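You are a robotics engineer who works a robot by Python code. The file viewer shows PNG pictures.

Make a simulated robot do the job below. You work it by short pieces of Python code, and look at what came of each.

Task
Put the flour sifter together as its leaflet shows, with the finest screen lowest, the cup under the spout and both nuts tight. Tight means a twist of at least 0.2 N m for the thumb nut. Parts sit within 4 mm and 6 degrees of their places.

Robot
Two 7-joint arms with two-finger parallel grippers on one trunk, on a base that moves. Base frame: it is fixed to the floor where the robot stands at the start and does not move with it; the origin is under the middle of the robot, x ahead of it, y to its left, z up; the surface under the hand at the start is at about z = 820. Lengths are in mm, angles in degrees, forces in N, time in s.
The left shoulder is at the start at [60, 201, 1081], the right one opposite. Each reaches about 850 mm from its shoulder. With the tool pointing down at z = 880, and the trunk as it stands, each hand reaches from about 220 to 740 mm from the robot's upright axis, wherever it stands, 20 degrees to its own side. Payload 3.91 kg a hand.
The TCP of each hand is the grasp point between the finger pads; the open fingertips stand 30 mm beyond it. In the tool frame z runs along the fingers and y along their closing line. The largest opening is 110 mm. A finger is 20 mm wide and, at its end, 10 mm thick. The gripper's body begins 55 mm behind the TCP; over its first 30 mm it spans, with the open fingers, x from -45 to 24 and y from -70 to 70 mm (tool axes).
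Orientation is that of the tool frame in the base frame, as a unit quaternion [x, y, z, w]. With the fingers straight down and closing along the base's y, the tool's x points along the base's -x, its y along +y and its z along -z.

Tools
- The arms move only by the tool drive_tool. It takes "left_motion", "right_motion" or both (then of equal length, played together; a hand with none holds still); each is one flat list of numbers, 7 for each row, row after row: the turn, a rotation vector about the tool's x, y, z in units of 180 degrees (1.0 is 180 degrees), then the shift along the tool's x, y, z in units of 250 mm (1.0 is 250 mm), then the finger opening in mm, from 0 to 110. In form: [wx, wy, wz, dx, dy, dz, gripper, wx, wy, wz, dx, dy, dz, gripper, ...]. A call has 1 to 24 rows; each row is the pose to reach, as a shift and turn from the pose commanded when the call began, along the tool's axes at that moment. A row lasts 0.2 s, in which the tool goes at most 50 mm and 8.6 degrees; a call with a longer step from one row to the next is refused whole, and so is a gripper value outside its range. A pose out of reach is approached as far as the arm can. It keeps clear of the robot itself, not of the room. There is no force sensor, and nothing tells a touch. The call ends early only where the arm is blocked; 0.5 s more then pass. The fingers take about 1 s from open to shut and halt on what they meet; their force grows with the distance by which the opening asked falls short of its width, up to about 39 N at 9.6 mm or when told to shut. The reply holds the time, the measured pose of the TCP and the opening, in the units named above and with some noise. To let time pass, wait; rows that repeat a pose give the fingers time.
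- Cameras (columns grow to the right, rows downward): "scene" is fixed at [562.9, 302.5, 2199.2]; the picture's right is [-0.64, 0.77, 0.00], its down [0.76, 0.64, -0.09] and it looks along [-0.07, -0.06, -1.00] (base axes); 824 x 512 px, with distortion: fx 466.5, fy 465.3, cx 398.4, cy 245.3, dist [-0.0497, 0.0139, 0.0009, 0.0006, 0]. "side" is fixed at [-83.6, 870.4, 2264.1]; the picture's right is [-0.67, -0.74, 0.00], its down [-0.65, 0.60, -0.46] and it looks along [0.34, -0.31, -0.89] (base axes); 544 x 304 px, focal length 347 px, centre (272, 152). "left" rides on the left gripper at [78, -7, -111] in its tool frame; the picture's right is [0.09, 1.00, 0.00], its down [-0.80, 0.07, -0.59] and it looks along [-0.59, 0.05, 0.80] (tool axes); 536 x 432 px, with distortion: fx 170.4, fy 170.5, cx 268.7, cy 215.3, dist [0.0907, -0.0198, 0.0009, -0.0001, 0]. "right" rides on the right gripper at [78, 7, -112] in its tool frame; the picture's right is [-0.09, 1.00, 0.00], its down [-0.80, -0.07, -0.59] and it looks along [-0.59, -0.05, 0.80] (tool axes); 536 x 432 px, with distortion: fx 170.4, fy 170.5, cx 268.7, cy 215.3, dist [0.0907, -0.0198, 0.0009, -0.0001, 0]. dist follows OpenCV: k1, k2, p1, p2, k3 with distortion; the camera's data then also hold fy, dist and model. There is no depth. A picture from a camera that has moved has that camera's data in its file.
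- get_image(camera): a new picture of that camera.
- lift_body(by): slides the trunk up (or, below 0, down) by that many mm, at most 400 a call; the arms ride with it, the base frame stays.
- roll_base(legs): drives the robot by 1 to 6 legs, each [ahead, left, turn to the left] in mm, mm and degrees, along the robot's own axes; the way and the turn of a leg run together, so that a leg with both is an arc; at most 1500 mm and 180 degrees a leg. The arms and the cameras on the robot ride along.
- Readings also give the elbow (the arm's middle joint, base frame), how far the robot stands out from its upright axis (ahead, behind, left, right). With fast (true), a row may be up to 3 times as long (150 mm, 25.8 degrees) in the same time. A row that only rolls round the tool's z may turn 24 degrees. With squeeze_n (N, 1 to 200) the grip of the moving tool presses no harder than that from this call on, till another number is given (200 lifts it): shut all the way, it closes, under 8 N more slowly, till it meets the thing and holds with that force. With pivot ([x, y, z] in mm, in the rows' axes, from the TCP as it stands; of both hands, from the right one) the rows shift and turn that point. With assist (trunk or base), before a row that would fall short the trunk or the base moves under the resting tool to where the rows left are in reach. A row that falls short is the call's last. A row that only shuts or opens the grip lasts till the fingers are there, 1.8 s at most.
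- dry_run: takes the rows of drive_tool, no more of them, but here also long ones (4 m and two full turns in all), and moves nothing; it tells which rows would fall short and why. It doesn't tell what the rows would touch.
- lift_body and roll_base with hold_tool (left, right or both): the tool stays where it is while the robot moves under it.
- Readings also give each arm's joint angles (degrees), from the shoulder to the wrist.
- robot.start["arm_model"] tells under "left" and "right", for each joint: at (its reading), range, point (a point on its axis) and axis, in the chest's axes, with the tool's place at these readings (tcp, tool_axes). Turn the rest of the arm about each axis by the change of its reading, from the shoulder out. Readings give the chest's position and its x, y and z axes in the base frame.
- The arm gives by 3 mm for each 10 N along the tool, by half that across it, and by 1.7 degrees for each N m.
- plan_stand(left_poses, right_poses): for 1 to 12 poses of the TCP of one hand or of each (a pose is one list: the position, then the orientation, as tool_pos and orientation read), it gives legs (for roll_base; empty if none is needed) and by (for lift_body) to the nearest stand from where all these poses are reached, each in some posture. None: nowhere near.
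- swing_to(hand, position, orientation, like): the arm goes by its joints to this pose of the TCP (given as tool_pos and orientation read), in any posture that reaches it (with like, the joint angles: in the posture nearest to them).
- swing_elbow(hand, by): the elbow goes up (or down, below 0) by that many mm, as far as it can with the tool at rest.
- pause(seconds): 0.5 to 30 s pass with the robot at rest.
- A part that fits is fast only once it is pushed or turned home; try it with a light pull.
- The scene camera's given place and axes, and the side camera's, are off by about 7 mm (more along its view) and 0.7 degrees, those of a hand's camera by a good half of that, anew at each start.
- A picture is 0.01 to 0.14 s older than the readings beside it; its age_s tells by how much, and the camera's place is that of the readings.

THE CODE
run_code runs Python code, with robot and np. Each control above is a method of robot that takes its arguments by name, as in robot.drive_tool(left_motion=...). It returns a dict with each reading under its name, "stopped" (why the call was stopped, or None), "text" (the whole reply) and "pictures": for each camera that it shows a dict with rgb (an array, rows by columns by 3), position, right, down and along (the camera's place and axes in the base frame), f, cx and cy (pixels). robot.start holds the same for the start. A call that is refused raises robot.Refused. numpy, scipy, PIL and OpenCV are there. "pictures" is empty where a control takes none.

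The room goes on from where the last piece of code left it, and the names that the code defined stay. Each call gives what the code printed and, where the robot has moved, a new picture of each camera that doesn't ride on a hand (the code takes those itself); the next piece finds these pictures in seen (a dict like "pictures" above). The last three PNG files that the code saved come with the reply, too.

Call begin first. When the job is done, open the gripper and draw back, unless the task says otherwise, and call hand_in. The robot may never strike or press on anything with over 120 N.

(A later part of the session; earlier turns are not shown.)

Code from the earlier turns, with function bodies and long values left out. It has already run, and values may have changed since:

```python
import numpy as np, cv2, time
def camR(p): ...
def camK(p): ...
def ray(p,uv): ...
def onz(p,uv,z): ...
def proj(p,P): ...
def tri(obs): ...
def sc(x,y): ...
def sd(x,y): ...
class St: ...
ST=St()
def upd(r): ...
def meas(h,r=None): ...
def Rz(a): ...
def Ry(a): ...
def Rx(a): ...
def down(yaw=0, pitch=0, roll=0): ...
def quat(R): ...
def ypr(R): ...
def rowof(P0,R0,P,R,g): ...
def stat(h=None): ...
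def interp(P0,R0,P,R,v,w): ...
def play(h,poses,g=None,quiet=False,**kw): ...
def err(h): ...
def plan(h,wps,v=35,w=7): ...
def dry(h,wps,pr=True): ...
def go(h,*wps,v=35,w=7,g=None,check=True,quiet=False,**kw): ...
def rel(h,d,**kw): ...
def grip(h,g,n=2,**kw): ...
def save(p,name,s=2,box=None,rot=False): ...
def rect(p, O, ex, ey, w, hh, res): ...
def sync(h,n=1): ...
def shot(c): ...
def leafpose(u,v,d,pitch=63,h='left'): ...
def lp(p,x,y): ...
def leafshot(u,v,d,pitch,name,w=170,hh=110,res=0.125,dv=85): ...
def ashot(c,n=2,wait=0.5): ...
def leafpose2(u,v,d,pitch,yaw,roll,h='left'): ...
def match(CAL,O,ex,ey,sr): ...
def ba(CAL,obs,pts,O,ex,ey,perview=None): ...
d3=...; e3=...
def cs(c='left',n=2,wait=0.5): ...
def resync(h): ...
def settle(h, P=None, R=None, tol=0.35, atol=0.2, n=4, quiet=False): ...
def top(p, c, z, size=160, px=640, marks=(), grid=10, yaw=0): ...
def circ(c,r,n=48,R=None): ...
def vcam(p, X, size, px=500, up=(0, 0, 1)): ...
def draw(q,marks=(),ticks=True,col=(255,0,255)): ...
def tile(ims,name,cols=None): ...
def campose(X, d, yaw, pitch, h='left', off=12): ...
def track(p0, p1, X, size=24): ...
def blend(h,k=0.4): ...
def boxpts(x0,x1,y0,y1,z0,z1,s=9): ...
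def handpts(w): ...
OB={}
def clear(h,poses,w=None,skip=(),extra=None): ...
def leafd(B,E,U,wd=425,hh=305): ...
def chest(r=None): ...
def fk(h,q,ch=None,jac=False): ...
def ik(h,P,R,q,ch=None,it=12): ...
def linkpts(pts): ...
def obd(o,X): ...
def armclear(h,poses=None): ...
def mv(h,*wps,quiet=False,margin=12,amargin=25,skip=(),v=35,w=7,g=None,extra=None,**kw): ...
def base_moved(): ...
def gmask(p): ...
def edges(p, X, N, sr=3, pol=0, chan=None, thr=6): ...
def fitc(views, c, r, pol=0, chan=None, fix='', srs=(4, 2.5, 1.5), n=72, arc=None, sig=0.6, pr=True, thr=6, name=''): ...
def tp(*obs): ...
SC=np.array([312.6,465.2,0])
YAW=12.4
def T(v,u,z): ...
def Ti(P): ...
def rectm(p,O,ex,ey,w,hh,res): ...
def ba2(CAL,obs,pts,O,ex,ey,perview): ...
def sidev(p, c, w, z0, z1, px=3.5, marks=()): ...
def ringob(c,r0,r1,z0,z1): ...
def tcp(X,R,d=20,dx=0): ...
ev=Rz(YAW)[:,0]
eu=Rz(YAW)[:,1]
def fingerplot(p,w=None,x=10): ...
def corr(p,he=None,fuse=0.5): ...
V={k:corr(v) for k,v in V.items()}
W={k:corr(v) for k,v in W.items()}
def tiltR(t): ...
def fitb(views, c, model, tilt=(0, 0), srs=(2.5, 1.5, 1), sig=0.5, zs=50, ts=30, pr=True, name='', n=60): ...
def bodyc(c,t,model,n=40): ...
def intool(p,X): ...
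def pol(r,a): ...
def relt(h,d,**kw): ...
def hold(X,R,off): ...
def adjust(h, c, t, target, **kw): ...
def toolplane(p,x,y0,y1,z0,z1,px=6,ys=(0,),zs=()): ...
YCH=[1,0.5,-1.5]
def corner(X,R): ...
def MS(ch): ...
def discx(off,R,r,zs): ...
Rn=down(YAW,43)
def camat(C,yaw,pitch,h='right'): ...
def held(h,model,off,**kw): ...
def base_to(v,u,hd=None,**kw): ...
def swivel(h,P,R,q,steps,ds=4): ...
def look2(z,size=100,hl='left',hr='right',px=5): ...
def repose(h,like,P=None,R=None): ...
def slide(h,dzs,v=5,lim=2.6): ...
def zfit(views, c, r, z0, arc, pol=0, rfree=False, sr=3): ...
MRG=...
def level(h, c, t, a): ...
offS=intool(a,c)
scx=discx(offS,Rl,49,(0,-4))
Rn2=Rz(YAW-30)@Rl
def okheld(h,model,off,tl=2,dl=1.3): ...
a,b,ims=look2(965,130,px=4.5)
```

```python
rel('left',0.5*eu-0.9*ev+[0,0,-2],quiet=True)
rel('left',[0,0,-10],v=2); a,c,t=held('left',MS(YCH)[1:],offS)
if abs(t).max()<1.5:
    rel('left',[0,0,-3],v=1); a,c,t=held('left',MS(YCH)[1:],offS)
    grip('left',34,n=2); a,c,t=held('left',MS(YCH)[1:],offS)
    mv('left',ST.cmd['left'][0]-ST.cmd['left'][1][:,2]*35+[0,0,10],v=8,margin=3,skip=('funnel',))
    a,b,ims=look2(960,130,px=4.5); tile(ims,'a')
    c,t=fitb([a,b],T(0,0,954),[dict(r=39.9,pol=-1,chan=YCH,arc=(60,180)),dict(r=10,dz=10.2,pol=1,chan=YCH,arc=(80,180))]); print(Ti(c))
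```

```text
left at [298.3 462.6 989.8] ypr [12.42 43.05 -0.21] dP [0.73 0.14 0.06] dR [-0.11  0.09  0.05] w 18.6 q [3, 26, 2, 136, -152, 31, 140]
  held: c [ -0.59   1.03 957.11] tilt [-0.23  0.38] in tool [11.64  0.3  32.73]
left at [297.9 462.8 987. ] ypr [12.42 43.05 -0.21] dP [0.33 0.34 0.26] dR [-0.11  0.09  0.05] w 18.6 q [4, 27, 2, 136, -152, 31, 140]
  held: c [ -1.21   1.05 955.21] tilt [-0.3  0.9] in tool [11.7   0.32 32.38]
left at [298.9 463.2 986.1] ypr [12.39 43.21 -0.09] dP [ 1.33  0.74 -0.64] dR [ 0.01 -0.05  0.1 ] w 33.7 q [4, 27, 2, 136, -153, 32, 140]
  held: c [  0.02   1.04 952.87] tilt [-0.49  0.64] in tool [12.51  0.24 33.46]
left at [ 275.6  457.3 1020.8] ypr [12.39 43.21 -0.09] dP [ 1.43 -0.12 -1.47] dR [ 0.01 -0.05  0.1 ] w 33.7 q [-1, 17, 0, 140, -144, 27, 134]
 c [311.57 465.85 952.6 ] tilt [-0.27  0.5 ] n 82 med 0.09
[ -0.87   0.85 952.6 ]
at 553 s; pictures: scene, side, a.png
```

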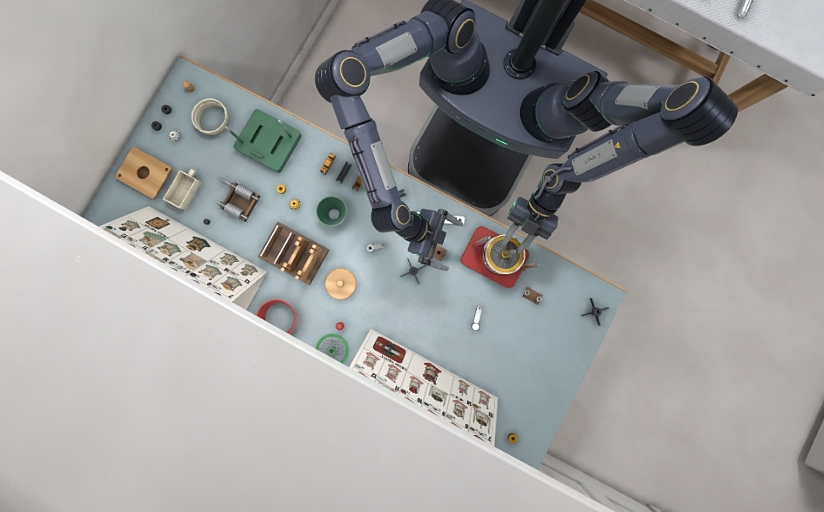

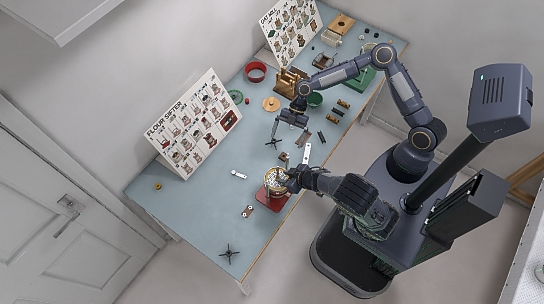

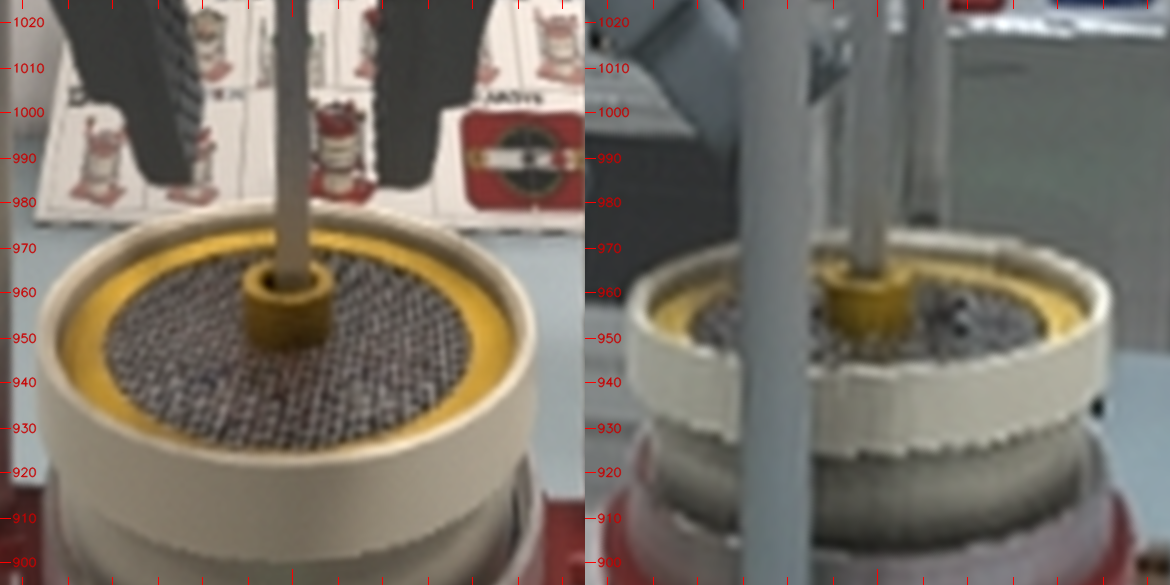

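```python
mv('left',ST.cmd['left'][0]-ev*15+[0,0,110],margin=5,v=20)
mv('left',(T(55,0,1125),down(YAW,0)),g=60,margin=8); V[27]=cs()
mv('left',(T(40,280,1120),down(YAW,0)))
mv('left',campose([243,798,835],190,YAW,0,off=3)); V[28]=cs()
def rotorfit(p,c0):
    c,_=fitc([p],[c0[0],c0[1],841.3],12.4,pol=-1,fix='z',srs=(8,4,2,1.2),n=48,pr=False)
    g=cv2.cvtColor(p['rgb'],cv2.COLOR_RGB2GRAY).astype(np.float32); an=np.arange(0,90,0.25); s=[]
    for t in an:
        X=np.array([[c[0],c[1],826]+pol(r,t+k*90) for r in np.arange(20,39,1.5) for k in range(4)]); u=proj(p,X).astype(np.float32)
        s.append(cv2.remap(g,u[:,:1],u[:,1:],cv2.INTER_LINEAR).mean())
    s=np.array(s); w=np.maximum(0,(s.min()+0.5*(np.median(s)-s.min()))-s); y=np.degrees(np.angle((w*np.exp(4j*np.radians(an))).sum()))/4
    return c,y
print(rotorfit(V[25],[231,689])); rc2,ry2=rotorfit(V[28],[243,798]); print(rc2,ry2)
tile([top(V[27],SC,1061,30,450,yaw=YAW),top(V[28],rc2,841,100,450,yaw=ry2,marks=[circ(rc2,12.4,24)])],'a')
```

```text
left at [ 259.5  454.9 1131.2] ypr [12.25 43.32 -0.05] dP [-0.59  0.75 -0.48] dR [ 0.06 -0.13 -0.05] w 33.7 q [-15, -6, -4, 135, -72, 24, 65]
left at [ 367.4  475.4 1127.4] ypr [12.29 -0.09  0.24] dP [ 1.08 -1.61  2.4 ] dR [ 0.22  0.14 -0.11] w 59.5 q [-10, 29, -4, 81, -19, 73, 13]
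left at [ 291.1  751.3 1117.3] ypr [12.29  0.02  0.23] dP [-0.44  4.04 -2.7 ] dR [ 0.23  0.02 -0.11] w 59.5 q [21, 31, -9, 62, -14, 78, -26]
left at [309.1 814.  912.8] ypr [12.4   0.19 -0.37] dP [ 1.13 -5.45 -0.94] dR [-0.32 -0.27  0.  ] w 59.5 q [33, 55, -8, 52, -10, 62, -32]
(array([230.97, 689.4 , 841.3 ]), np.float64(-32.77593537391829))
[242.91 794.66 841.3 ] -34.01891182839912
at 564 s; pictures: scene, side, a.png
```

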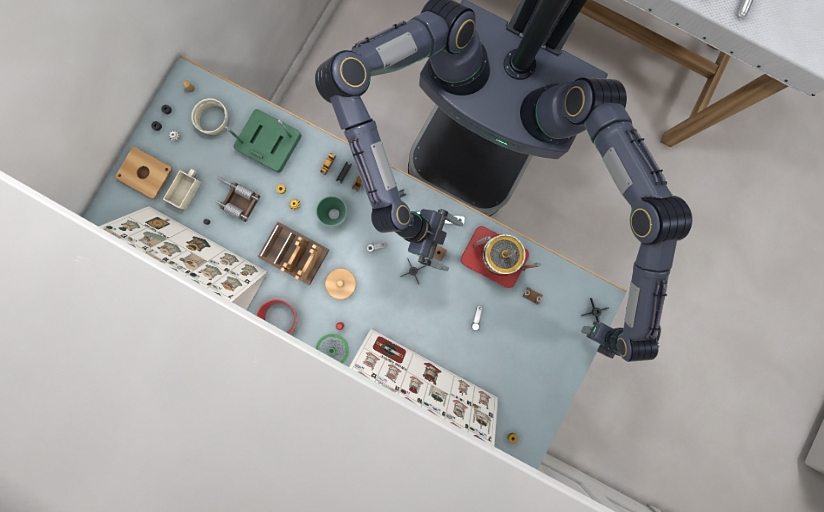

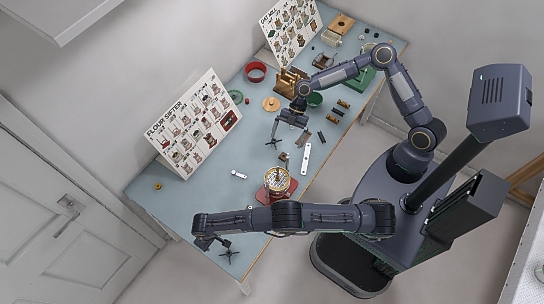

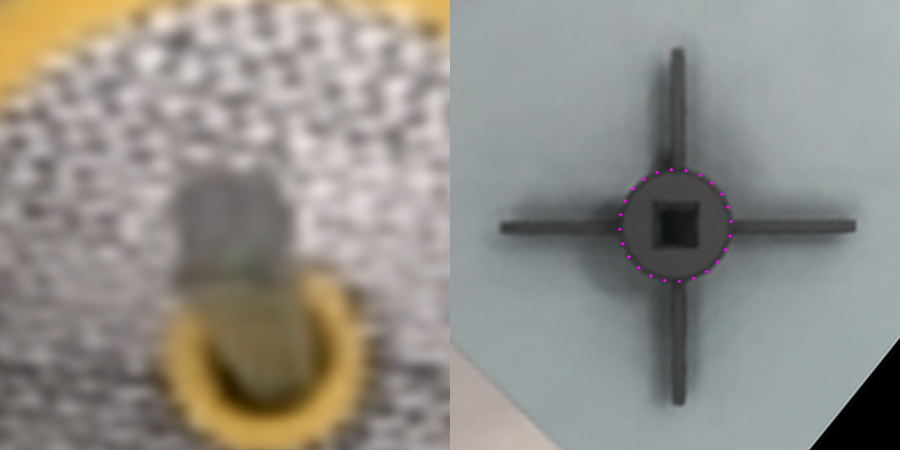

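```python
def pick_rotor(h,rc,yaw,topview):
    Rr=down(yaw,43)
    mv(h,(corner([rc[0],rc[1],852],Rr),Rr),g=42,margin=6)
    a=cs(h); c,t=fitb([a,topview],rc,[dict(r=12.4,pol=-1,arc=(75,180))],ts=0.1,zs=0.5); 
    c1,_=fitc([a],c,12.4,pol=-1,arc=(75,180),fix='zr',n=48,srs=(2,1.2),pr=False)
    o=intool(a,c); o[1]=intool(a,c1)[1]; print(o)
    relt(h,o-[4.2,0,23.8],v=4)
    a0=cs(h); grip(h,0,n=1); rel(h,[0,0,25],v=4); a=cs(h); P,R=a['tool']; X=P+R@[4.2,0,23.8]
    tile([sidev(a0,rc,100,800,880,5),sidev(a,rc,100,825,905,5),top(a,X,X[2]-10.5,100,400,yaw=yaw)],'a')
    return Rr
Rr=pick_rotor('left',rc2,ry2,V[28])
```

```text
left at [230.8 801.1 882. ] ypr [-33.76  42.6   -0.2 ] dP [-1.22 -0.92  1.24] dR [0.1  0.41 0.13] w 41.9 q [74, 56, 32, 65, 6, 57, -110]
 c [243.05 794.8  841.04] tilt [-0. -0.] n 37 med 0.18
[17.19  0.64 39.52]
left at [233.5 801.7 863.3] ypr [-33.57  42.57  -0.27] dP [0.66 0.19 2.41] dR [0.03 0.3  0.21] w 41.9 q [73, 59, 31, 63, 5, 56, -111]
left at [233.3 803.1 862.5] ypr [-33.79  42.98  -0.2 ] dP [0.46 1.59 1.61] dR [-0.15 -0.07  0.04] w 23.5 q [73, 59, 31, 63, 5, 56, -111]
left at [233.2 801.5 887.6] ypr [-33.85  42.95  -0.06] dP [ 0.36 -0.01  1.71] dR [-0.05 -0.1   0.08] w 23.5 q [73, 56, 32, 65, 6, 57, -110]
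at 573 s; pictures: scene, side, a.png
```

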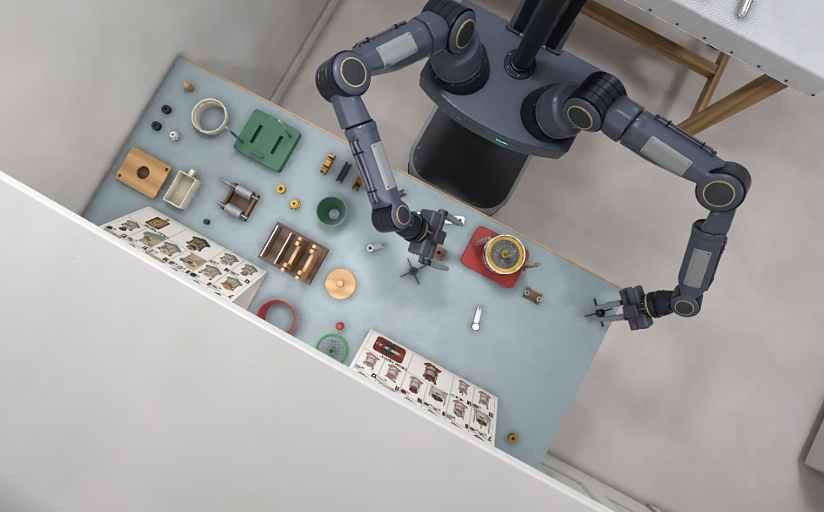

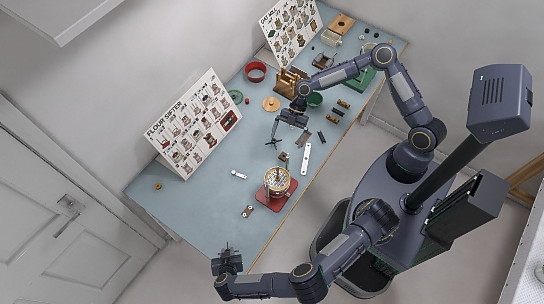

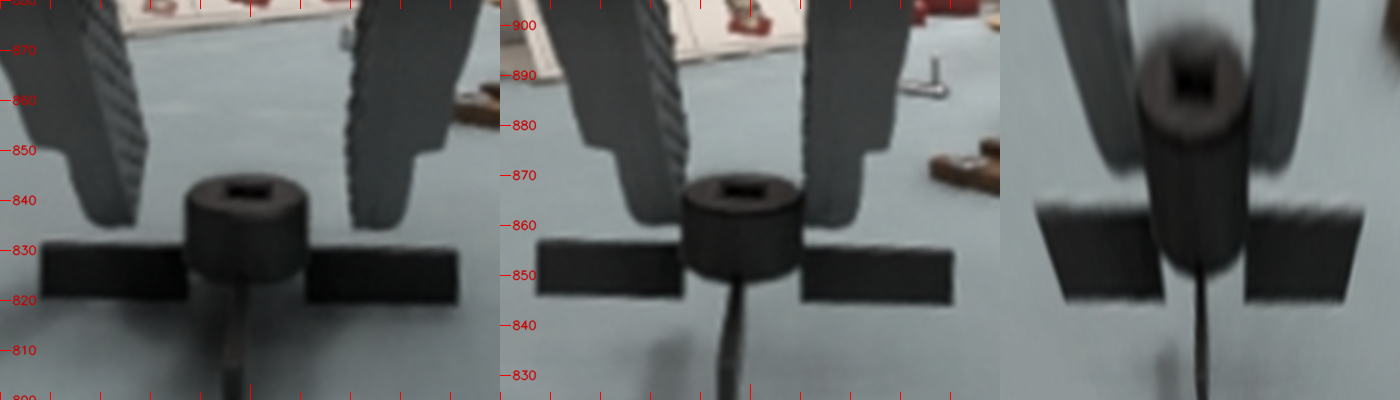

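```python
del OB['rotL2']
offR=np.array([5.0,0,24.7]); rox=discx(offR,Rr,42,(-10,-21))
mv('right',camat(T(70,-290,1072),112,66))
mv('left',hold(T(40,320,960),down(-10,43),offR),hold(T(90,200,1060),Rn,offR),hold(T(60,150,1122),Rn,offR),hold(T(0,0,1122),Rn,offR),extra=rox,v=25,w=5)
print(Ti(ST.r['left_elbow']))
mv('left',hold(T(0,0,1100),Rn,offR),extra=rox,v=8,margin=2)
a,b,ims=look2(1070,90,px=6); tile(ims,'a')
```

```text
right at [ 398.1  323.2 1099.3] ypr [112.28  66.12  -0.01] dP [-1.42 -0.7   1.6 ] dR [0.11 0.04 0.28] w 110.1 q [21, 64, 56, 80, -2, 52, -85]
left at [ 300.2  461.1 1144.8] ypr [12.08 43.07  0.05] dP [ 0.48 -1.27  1.33] dR [ 0.05 -0.06 -0.29] w 23.5 q [-14, 0, -3, 126, -65, 25, 57]
[-401.89  110.78 1455.2 ]
left at [ 300.4  464.4 1122.2] ypr [12.08 43.07  0.05] dP [0.68 2.03 0.73] dR [ 0.05 -0.06 -0.29] w 23.5 q [-13, 3, -4, 129, -75, 21, 67]
at 584 s; pictures: scene, side, a.png
```

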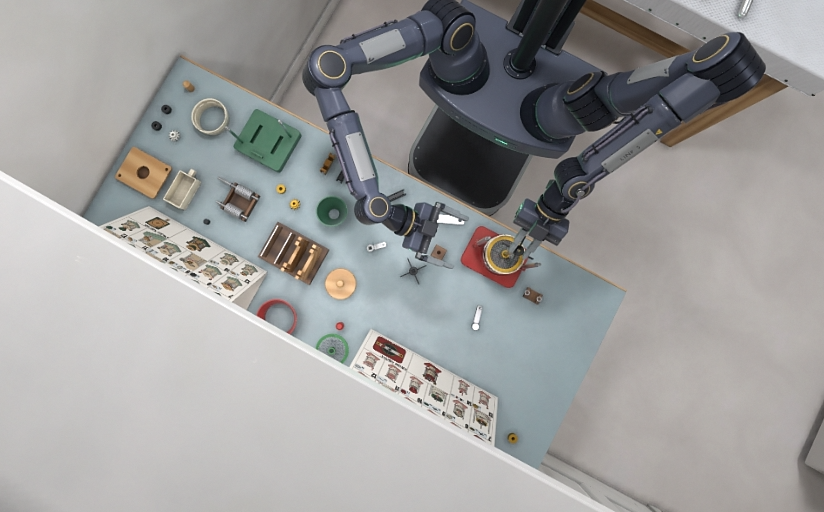

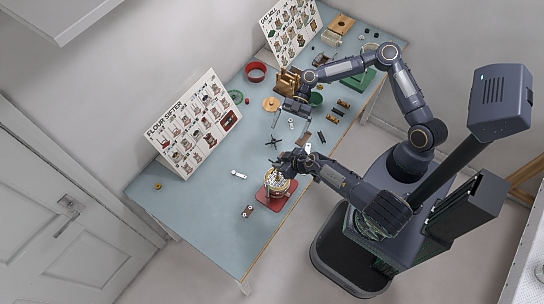

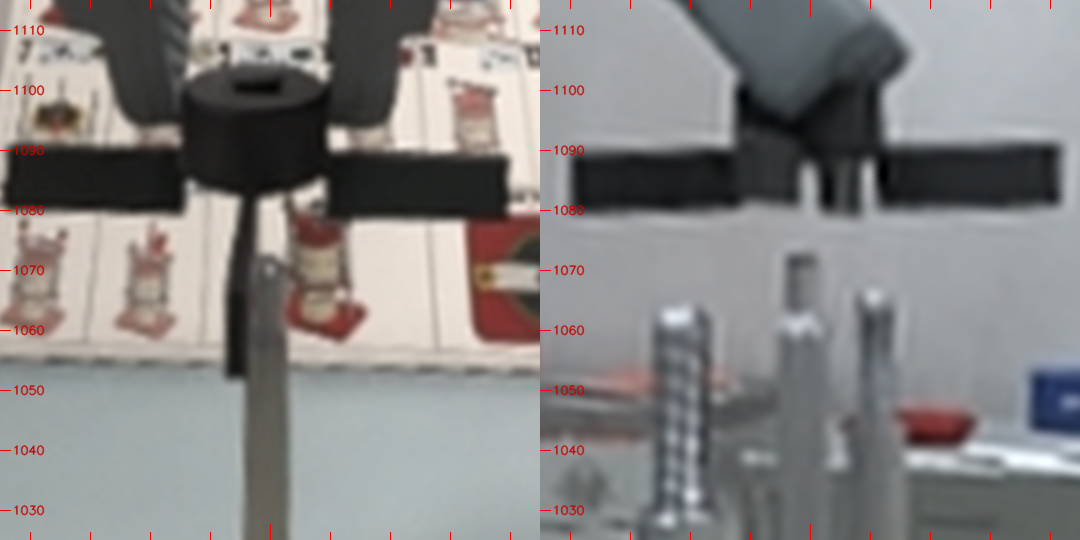

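```python
rel('left',-2.0*eu-0.9*ev+[0,0,-13],v=3)
a,b,ims=look2(1065,70,px=8); tile(ims,'a')
```

```text
left at [ 297.9  461.5 1111. ] ypr [12.08 43.07  0.05] dP [-1.64  0.47  2.24] dR [ 0.03 -0.04 -0.17] w 23.5 q [-13, 4, -5, 130, -83, 20, 75]
at 586 s; pictures: scene, side, a.png
```

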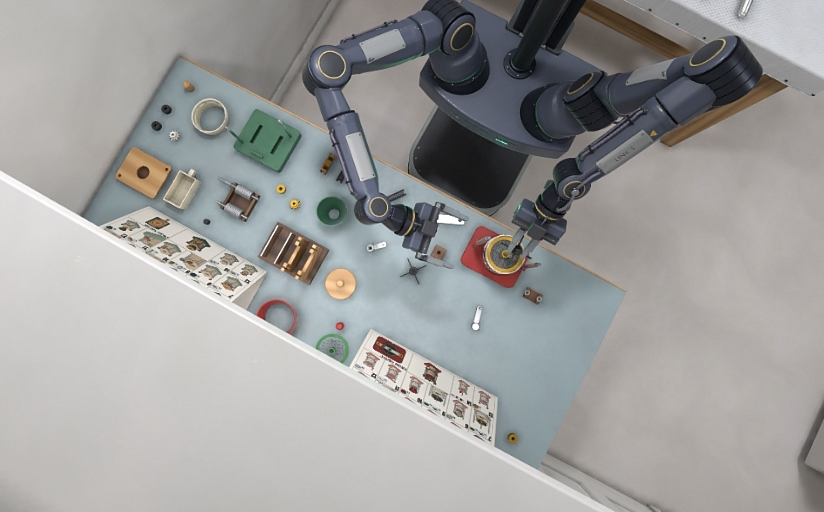

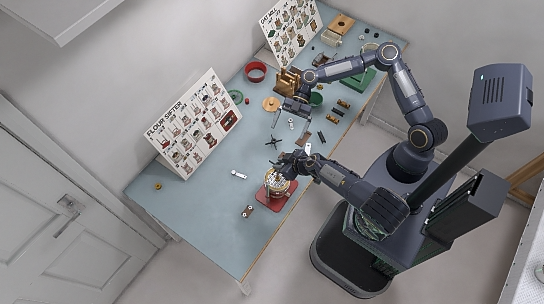

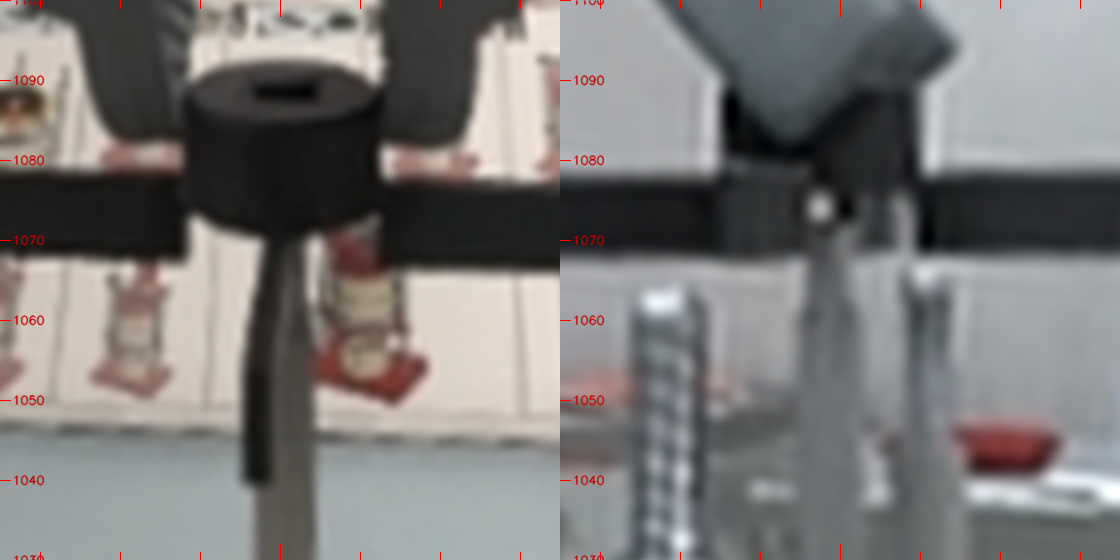

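```python
blend('left')
rel('left',-0.3*eu+0.8*ev+[0,0,-12],v=2)
rel('left',[0,0,-7],v=1)
a,b,ims=look2(1060,70,px=6)
P,R=meas('left')
if P[2]-ST.cmd['left'][0][2]<2.4:
    rel('left',[0,0,-6],v=1)
    a,b,i2=look2(1060,70,px=6); ims+=i2
tile(ims,'a')
```

```text
left at [ 300.6  461.7 1097.9] ypr [12.08 43.07  0.05] dP [0.87 0.56 0.24] dR [ 0.02 -0.02 -0.1 ] w 23.5 q [-12, 6, -5, 131, -91, 19, 83]
left at [ 300.   462.3 1090.7] ypr [12.08 43.07  0.05] dP [0.27 1.16 0.04] dR [ 0.02 -0.02 -0.1 ] w 23.5 q [-12, 7, -6, 132, -96, 19, 88]
left at [ 300.6  462.  1086.2] ypr [12.74 42.95 -0.08] dP [0.87 0.86 1.54] dR [-0.1   0.07  0.47] w 23.5 q [-12, 8, -6, 132, -100, 19, 93]
at 591 s; pictures: scene, side, a.png
```

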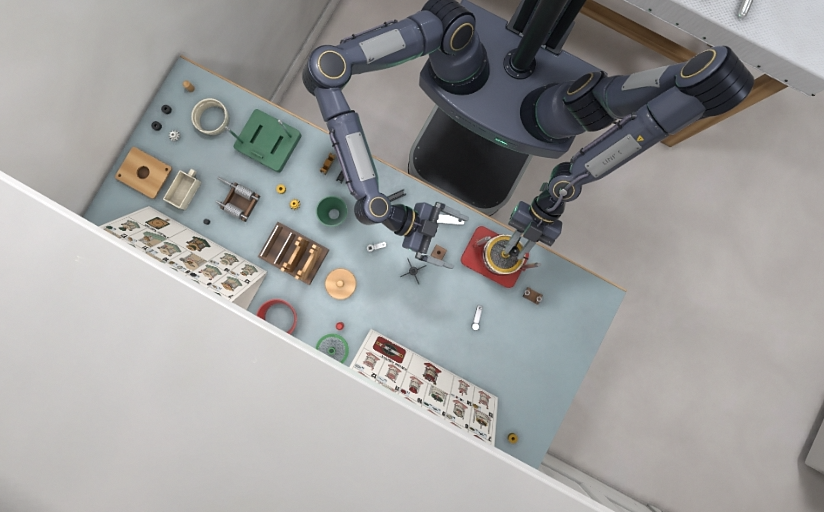

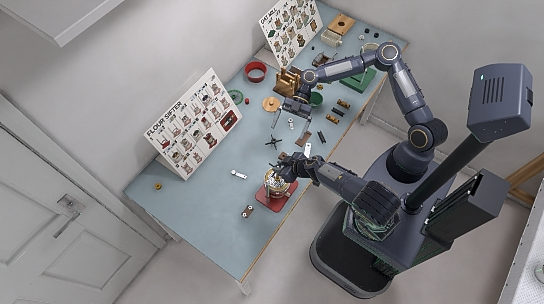

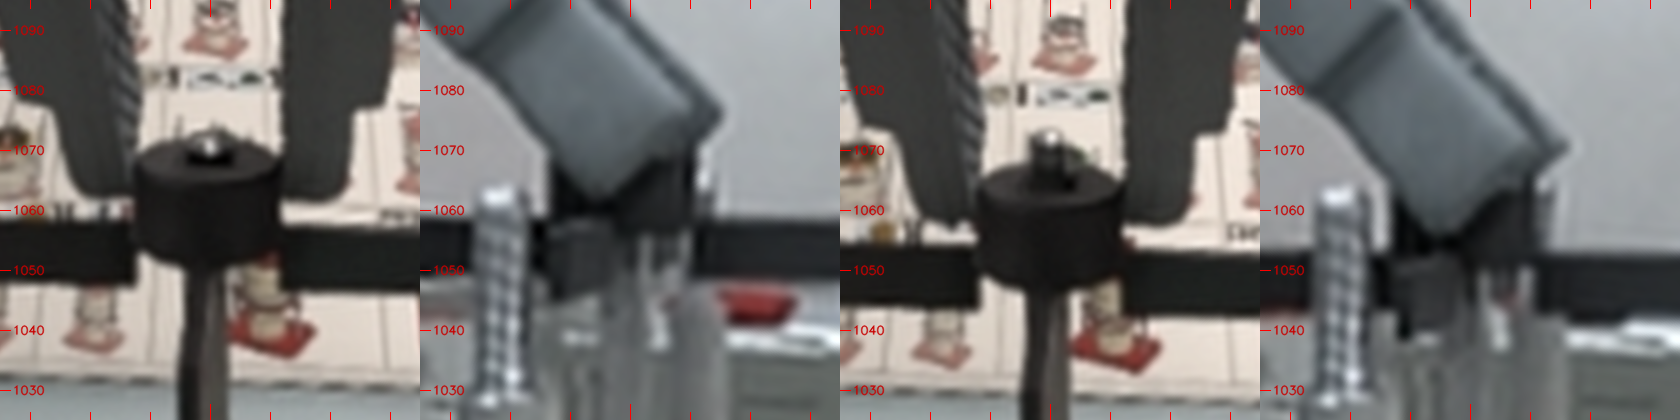

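```python
slide('left',(-15,-30,-36),lim=3)
mv('right',camat(T(70,-290,1060),112,45))
a,b,ims=look2(975,120,px=5); tile(ims,'a')
```

```text
left at [ 300.   460.1 1069.5] ypr [12.73 42.85 -0.06] dP [ 0.27 -1.04 -0.16] dR [-0.11  0.18  0.48] w 23.5 q [-10, 11, -5, 133, -112, 20, 104]
left at [ 300.   460.  1039.6] ypr [12.73 42.85 -0.06] dP [ 0.27 -1.14 -0.06] dR [-0.11  0.18  0.48] w 23.5 q [-3, 16, 0, 135, -130, 23, 122]
left at [ 298.9  459.9 1003.5] ypr [12.68 42.97  0.07] dP [-0.83 -1.24 -0.16] dR [0.01 0.08 0.51] w 23.5 q [4, 24, 5, 136, -144, 29, 133]
right at [ 398.6  322.9 1035.9] ypr [112.3   45.37  -0.32] dP [-0.8  -1.29 -0.06] dR [ 0.42 -0.07  0.08] w 110.1 q [11, 59, 42, 81, -13, 50, -76]
at 599 s; pictures: scene, side, a.png
```

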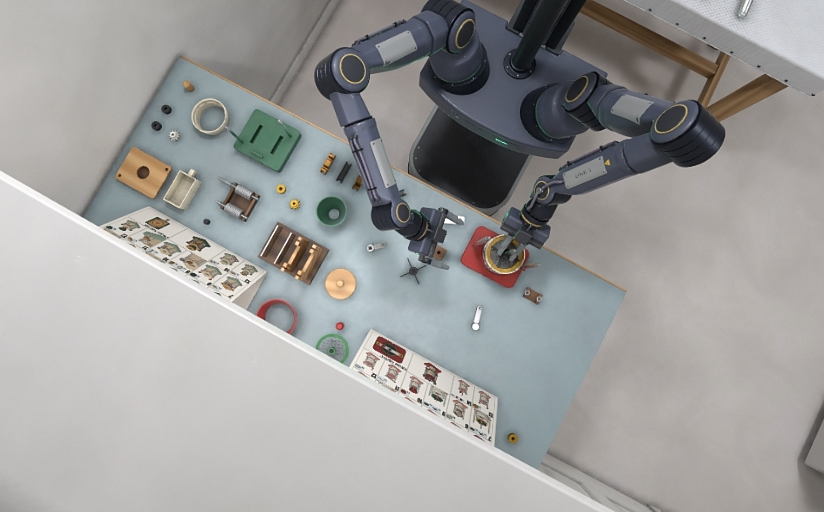

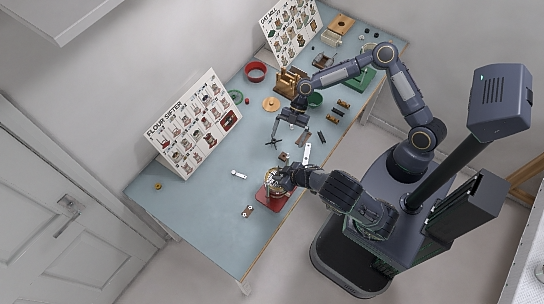

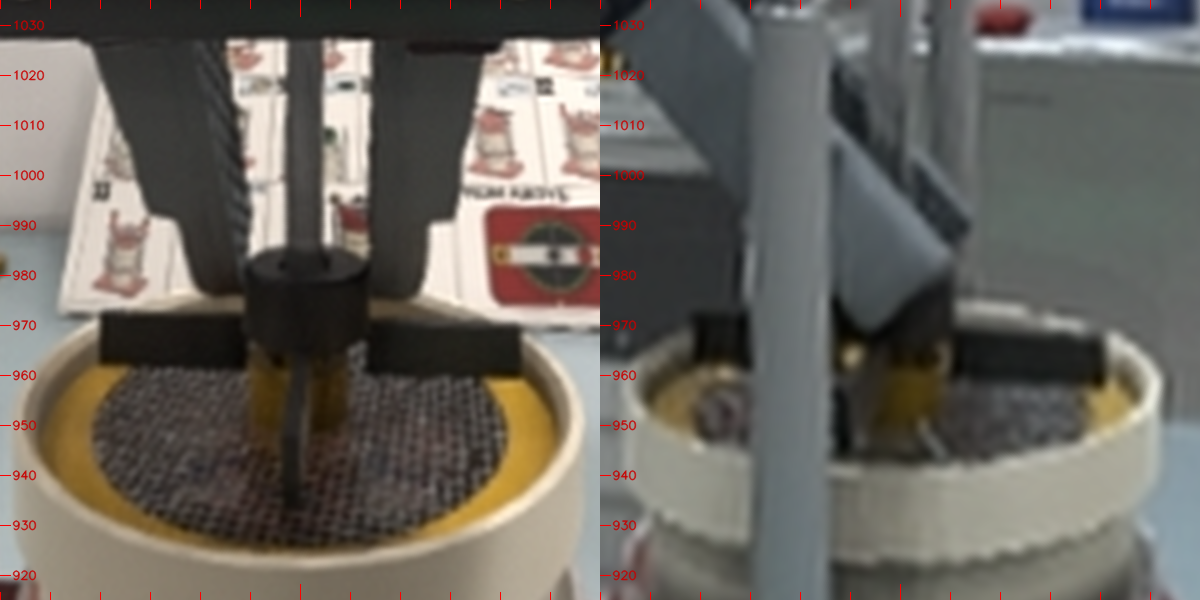

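```python
rel('left',1.4*eu+[0,0,-1],quiet=True)
rel('left',[0,0,-5.5],v=1.5)
grip('left',40,n=2)
mv('left',ST.cmd['left'][0]-ST.cmd['left'][1][:,2]*35+[0,0,10],v=8,margin=3,skip=('funnel',))
a,b,ims=look2(970,120,px=5); tile(ims,'a')
mv('left',ST.cmd['left'][0]-ev*15+[0,0,110],margin=5,v=20)
mv('left',(T(20,60,1170),down(YAW,15)),margin=8)
```

```text
left at [299.8 463.  999. ] ypr [12.79 42.94 -0.22] dP [0.37 0.49 1.84] dR [-0.2   0.06  0.43] w 23.5 q [4, 24, 4, 136, -146, 30, 135]
left at [300.  461.3 998.5] ypr [12.79 42.94 -0.22] dP [ 0.57 -1.21  1.34] dR [-0.2   0.06  0.43] w 39.7 q [4, 25, 4, 136, -147, 30, 136]
left at [ 276.3  456.4 1033.5] ypr [12.79 42.94 -0.22] dP [ 0.22 -1.04  0.76] dR [-0.2   0.06  0.43] w 39.7 q [-1, 15, 2, 139, -136, 25, 127]
left at [ 261.3  453.2 1141.8] ypr [12.79 42.94 -0.22] dP [-0.22 -0.6  -1.24] dR [-0.12  0.04  0.26] w 39.7 q [-13, -6, 0, 133, -66, 27, 60]
left at [ 319.3  529.1 1171.1] ypr [12.52 15.15 -0.04] dP [0.05 1.   1.1 ] dR [-0.01 -0.15  0.11] w 39.7 q [-9, 11, -8, 95, -21, 60, 8]
at 608 s; pictures: scene, side, a.png
```

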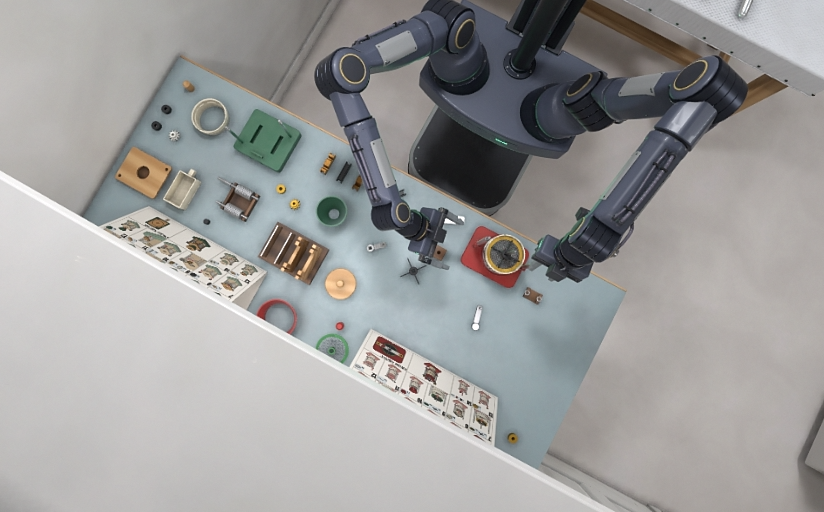

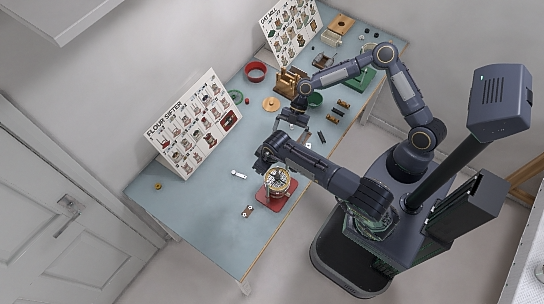

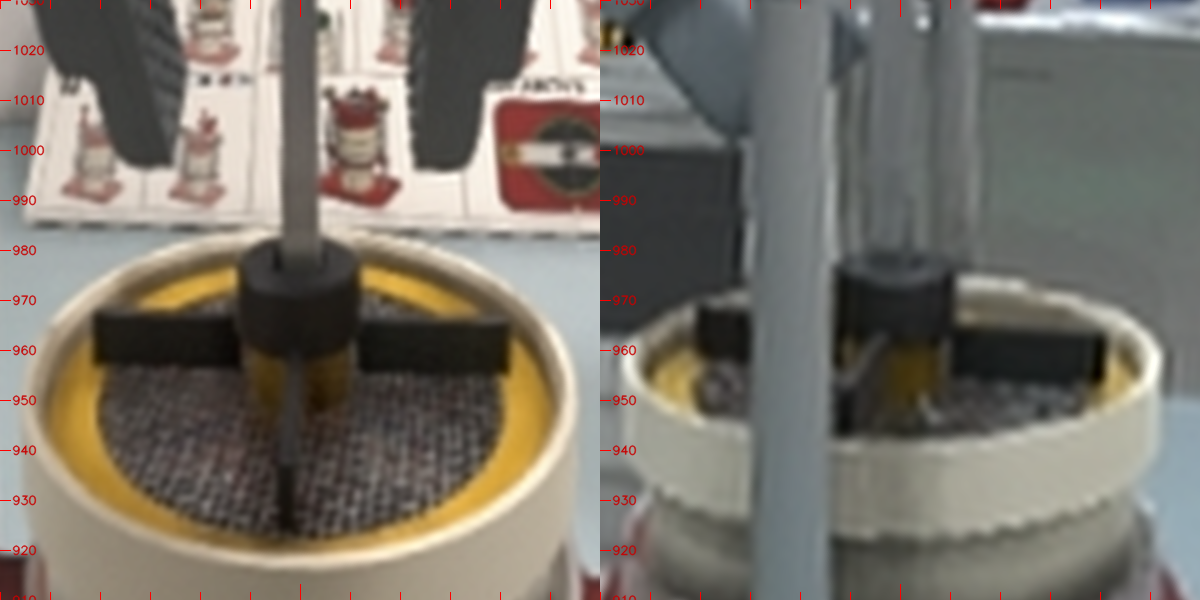

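```python
OB['funnel']=(SC[0],SC[1],54,976)
mv('right',(T(40,-330,1170),down(60,20)),(T(0,-420,1180),down(YAW,0)))
print(Ti(ST.r['right_elbow']))
base_to(-440,-520)
W[8]=cs('right')
save(W[8],'a',2.5,box=(0,0,536,260),rot=True)
```

```text
right at [ 403.4   56.5 1181.6] ypr [12.29  0.01  0.11] dP [0.61 1.5  1.6 ] dR [ 0.11  0.01 -0.11] w 110.1 q [-5, 20, 8, 86, -22, 80, 17]
[-295.78 -510.29 1439.3 ]
legs [[30.7, -316.7, 0.0]] None
base v,u [-436.69 -519.24] hd 11.9
left P [ 413.   226.9 1171.7] ypr [12.62 15.16  0.06] w 39.7 q [-8.8, 11.4, -7.9, 95.1, -21.4, 59.7, 8.1]
right P [ 499.5 -247.1 1182.6] ypr [12.4   0.01  0.11] w 110.1 q [-4.9, 19.6, 8.2, 85.5, -22.5, 80.5, 17.1]
elbows [-308.86 -217.76 1449.8 ] [-267.15 -825.29 1437.5 ]
at 616 s; pictures: scene, side, a.png
```

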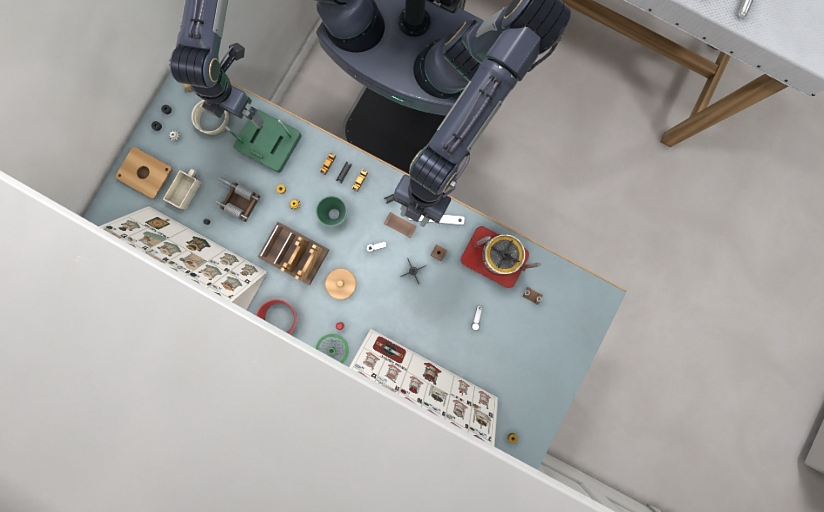

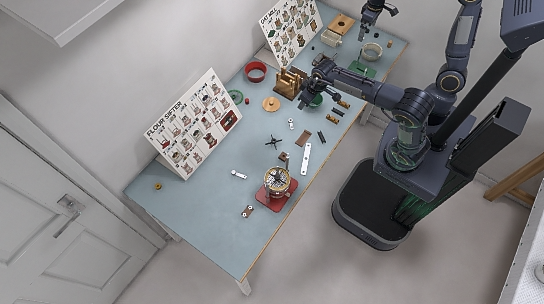

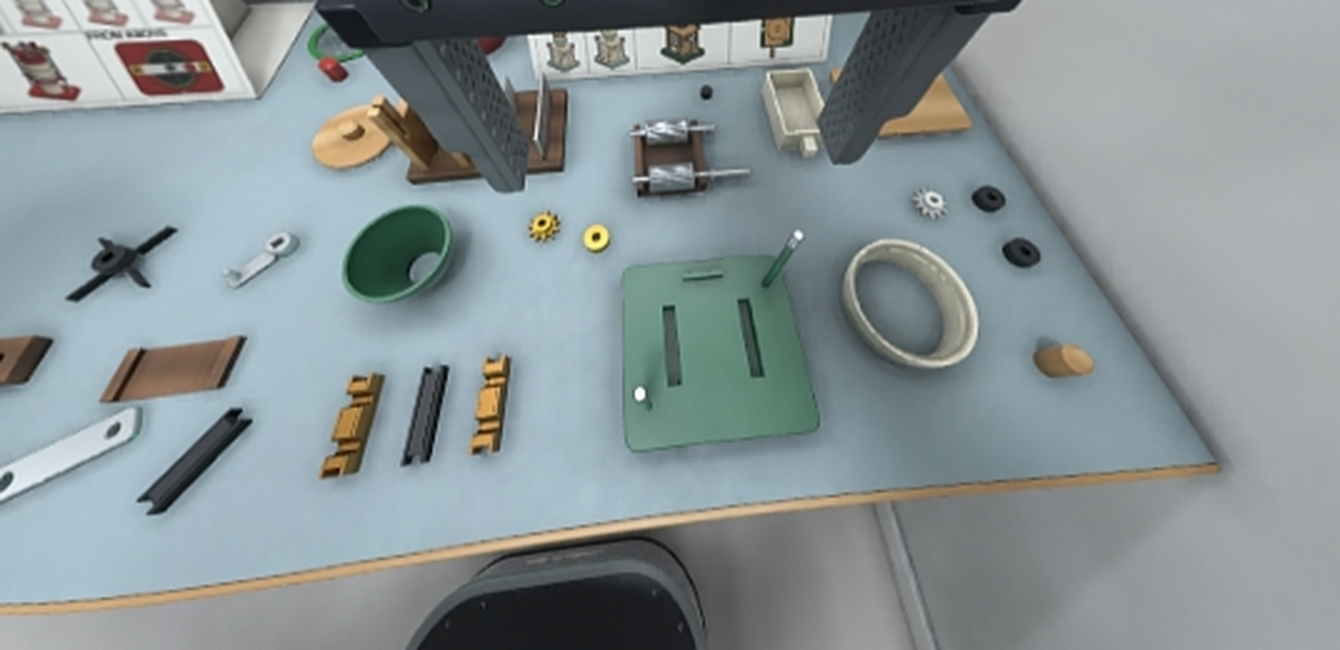

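```python
def ru(x,y,s=2.5,box=(0,0,536,260)): return np.array([box[2]-(x+.5)/s-.5,box[3]-(y+.5)/s-.5])
OB['wallR']=lambda X:((X-SC)@Rz(YAW))[:,1]+1165
mv('right',(T(60,-900,1120),down(YAW,0))); W[9]=cs('right')
mv('right',(T(150,-700,1100),down(YAW,15))); W[10]=cs('right')
save(W[9],'a',2.5,box=(0,0,536,260),rot=True); save(W[10],'b',2.5,box=(0,0,536,260),rot=True)
```

```text
right at [ 564.  -399.5 1118.7] ypr [12.4   0.01  0.11] dP [-0.46  1.42 -1.3 ] dR [0.11 0.01 0.  ] w 110.1 q [13, 25, 2, 78, -21, 74, -7]
right at [ 608.8 -187.2 1099.1] ypr [12.25 14.7   0.16] dP [-0.62 -0.94 -0.9 ] dR [ 0.08  0.33 -0.11] w 110.1 q [-8, 36, 3, 79, -28, 56, 21]
at 622 s; pictures: scene, side, a.png, b.png
```

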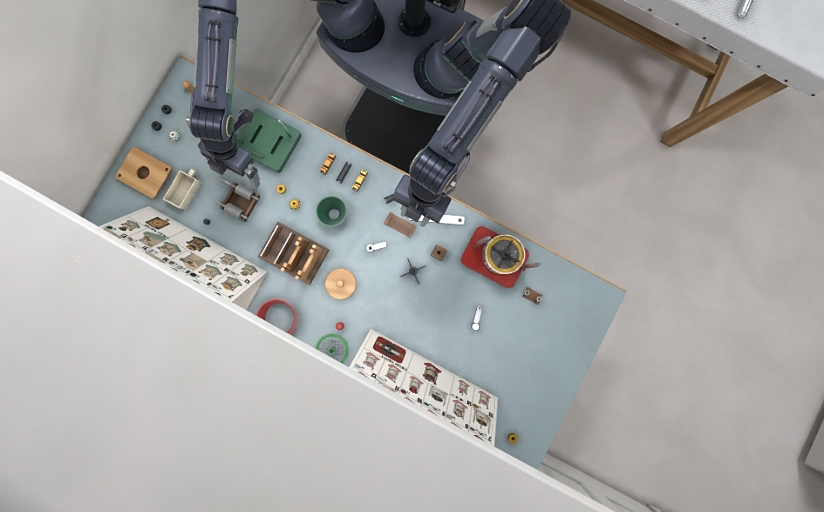

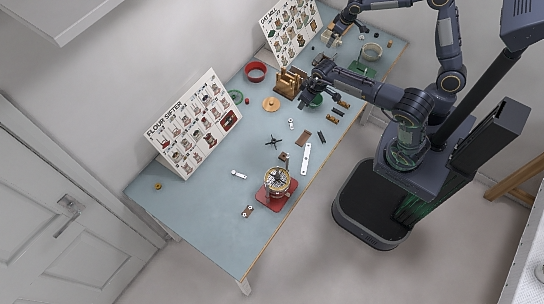

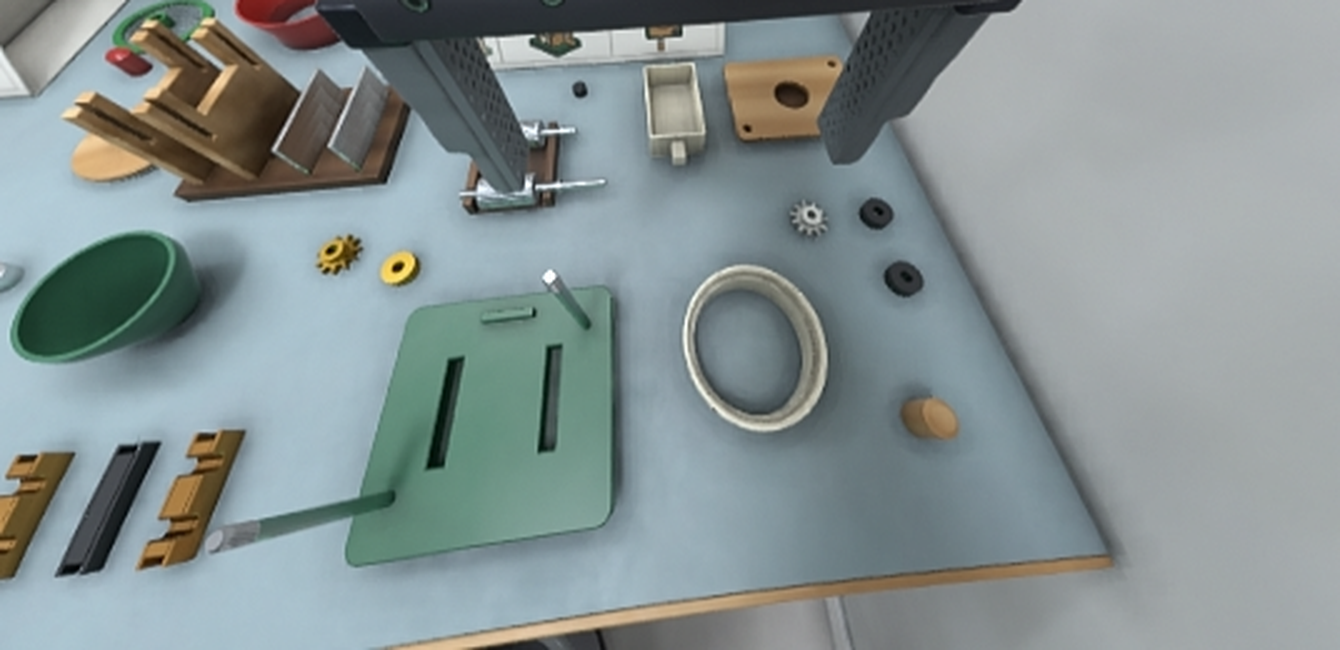

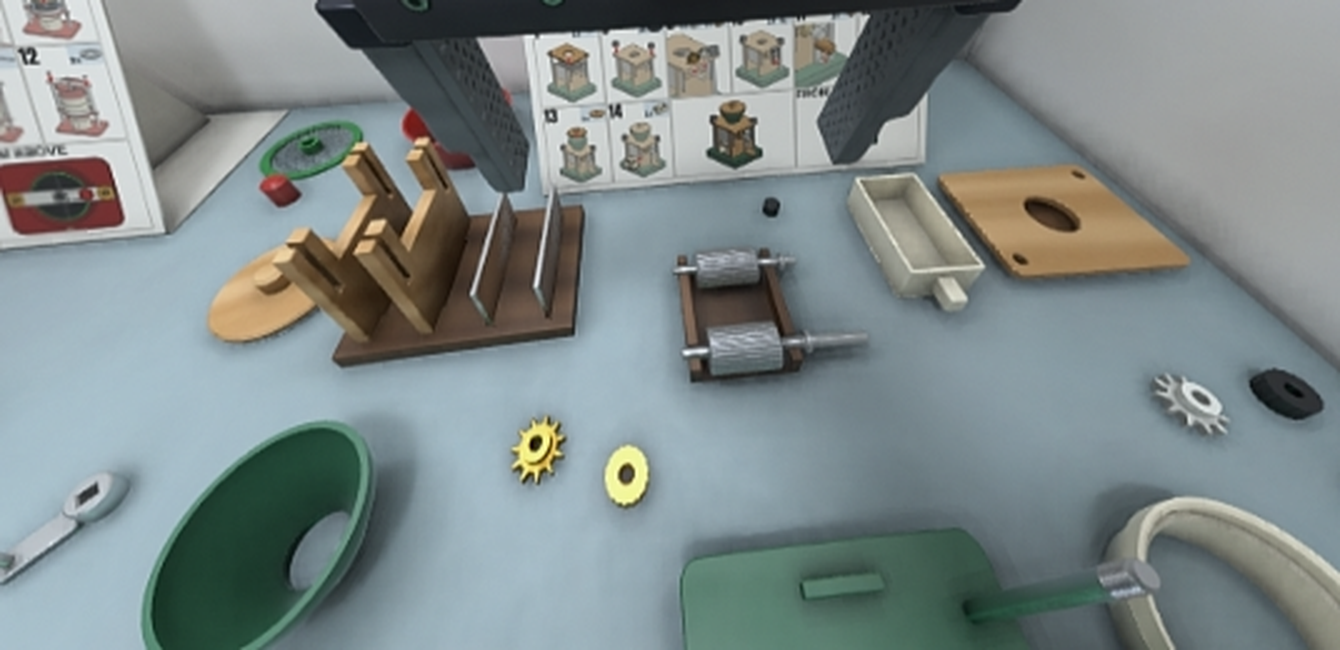

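```python
g1=tp((W[8],ru(640,394)),(W[9],ru(219,540)))
g2=tp((W[8],ru(797,236)),(W[9],ru(550,277)),(W[10],ru(1143,578)))
peg=tp((W[8],ru(1076,360)),(W[9],ru(938,419)))
n2=tp((W[8],ru(597,237)),(W[9],ru(399,267)),(W[10],ru(627,475)))
capP=tp((W[8],ru(707,90)),(W[9],ru(580,87)),(W[10],ru(772,204)))
wd=[tp((W[9],ru(*a_)),(W[10],ru(*b_))) for a_,b_ in (((88,96),(300,232)),((152,22),(357,146)),((208,22),(422,141)),((368,70),(557,191)))]
gf,rgf=fitc([W[8],W[9],W[10]],[520,5,885],45,name='green funnel',srs=(6,3,1.5),arc=(70,180))
rg2,t=fitb([W[8],W[9]],[538,-487,860.5],MRG[:1],srs=(6,3,1.5),ts=0.1,zs=1)
OB.update(gp1=(g1[0],g1[1],8,g1[2]+2),gp2=(g2[0],g2[1],8,g2[2]+2),peg=(peg[0],peg[1],14,peg[2]+2),gbase=(480,-298,115,845),gfun=(gf[0],gf[1],rgf+3,gf[2]+2),ring2=(rg2[0],rg2[1],54,862),rollers=(675,-235,70,870),drawer=(765,-397,65,875),gear=(575,-98,18,845),nut2=(n2[0],n2[1],14,838))
LB2=np.array([783.,-22,820]); OB['leaf2']=leafd(LB2,e3,-d3)
```

```text
[ 432.52 -235.02  982.07] 0.0
[ 539.35 -333.42  982.15] 0.4
[ 514.42 -584.24  860.92] 0.4
[ 570.15 -156.88  831.99] 0.7
[ 790.69 -262.73  830.8 ] 0.3
[646.64  65.92 943.74] 0.6
[730.46  90.94 939.29] 0.0
[730.39  32.86 948.45] 0.5
[745.97 -59.07 880.11] 0.1
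green funnel c [523.87  14.93 880.39] D 82.5 n [44, 42, 36] med 0.12 off 0.6
 c [ 540.2  -473.48  859.59] tilt [0. 0.] n 50 med 0.33
at 622 s; pictures: none, as the robot has not moved
```

```python
OB['ring2']=(540,-477,58,862)
mv('right',(T(30,-900,1100),down(20,20)),campose([540,-477,850],200,25,22,'right',off=8)); W[11]=cs('right')
rg2,t=fitb([W[11],W[9]],[540,-477,860.5],MRG[:1],srs=(8,4,2,1.2),ts=0.1,zs=1)
rg2,t=fitb([W[11],W[9]],rg2,MRG,srs=(2,1.2),ts=2,zs=3)
OB['ring2']=(rg2[0],rg2[1],54,861)
Rg=down(25,43); pin=rg2+pol(51.2,25+90)
mv('right',(corner([pin[0],pin[1],890],Rg),Rg),g=24,margin=8)
mv('right',(corner([pin[0],pin[1],867],Rg),Rg),margin=3,v=8)
a=cs('right'); c,t=fitb([a],rg2,MRG,ts=0.2,zs=0.7); print(intool(a,c))
tile([draw(vcam(W[11],c,150,500),[bodyc(c,t,MRG[:2])]),draw(vcam(a,c+pol(10,125),150,500),[bodyc(c,t,MRG[:1])])],'a')
```

```text
right at [ 556.6 -477.9  949.7] ypr [24.83 21.82 -0.08] dP [ 0.7  -0.59  1.12] dR [-0.15  0.13 -0.2 ] w 110.1 q [41, 32, 7, 97, -6, 26, -48]
 c [ 544.25 -462.94  860.84] tilt [-0.03 -0.02] n 105 med 0.06
 c [ 544.25 -462.98  860.75] tilt [-0.18 -0.01] n 234 med 0.08
right at [ 510.2 -421.9  918.3] ypr [25.08 43.15  0.02] dP [-0.5   0.24 -0.46] dR [ 0.08 -0.13  0.09] w 24.3 q [76, 41, 42, 119, -4, -6, -67]
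right at [ 509.9 -423.   896.8] ypr [25.08 43.15  0.02] dP [-0.8  -0.86  1.04] dR [ 0.08 -0.13  0.09] w 24.3 q [75, 45, 40, 118, -5, -8, -68]
 c [ 543.6  -463.76  860.52] tilt [-0.16  0.08] n 116 med 0.09
[ 13.83 -50.96  35.21]
at 630 s; pictures: scene, side, a.png
```

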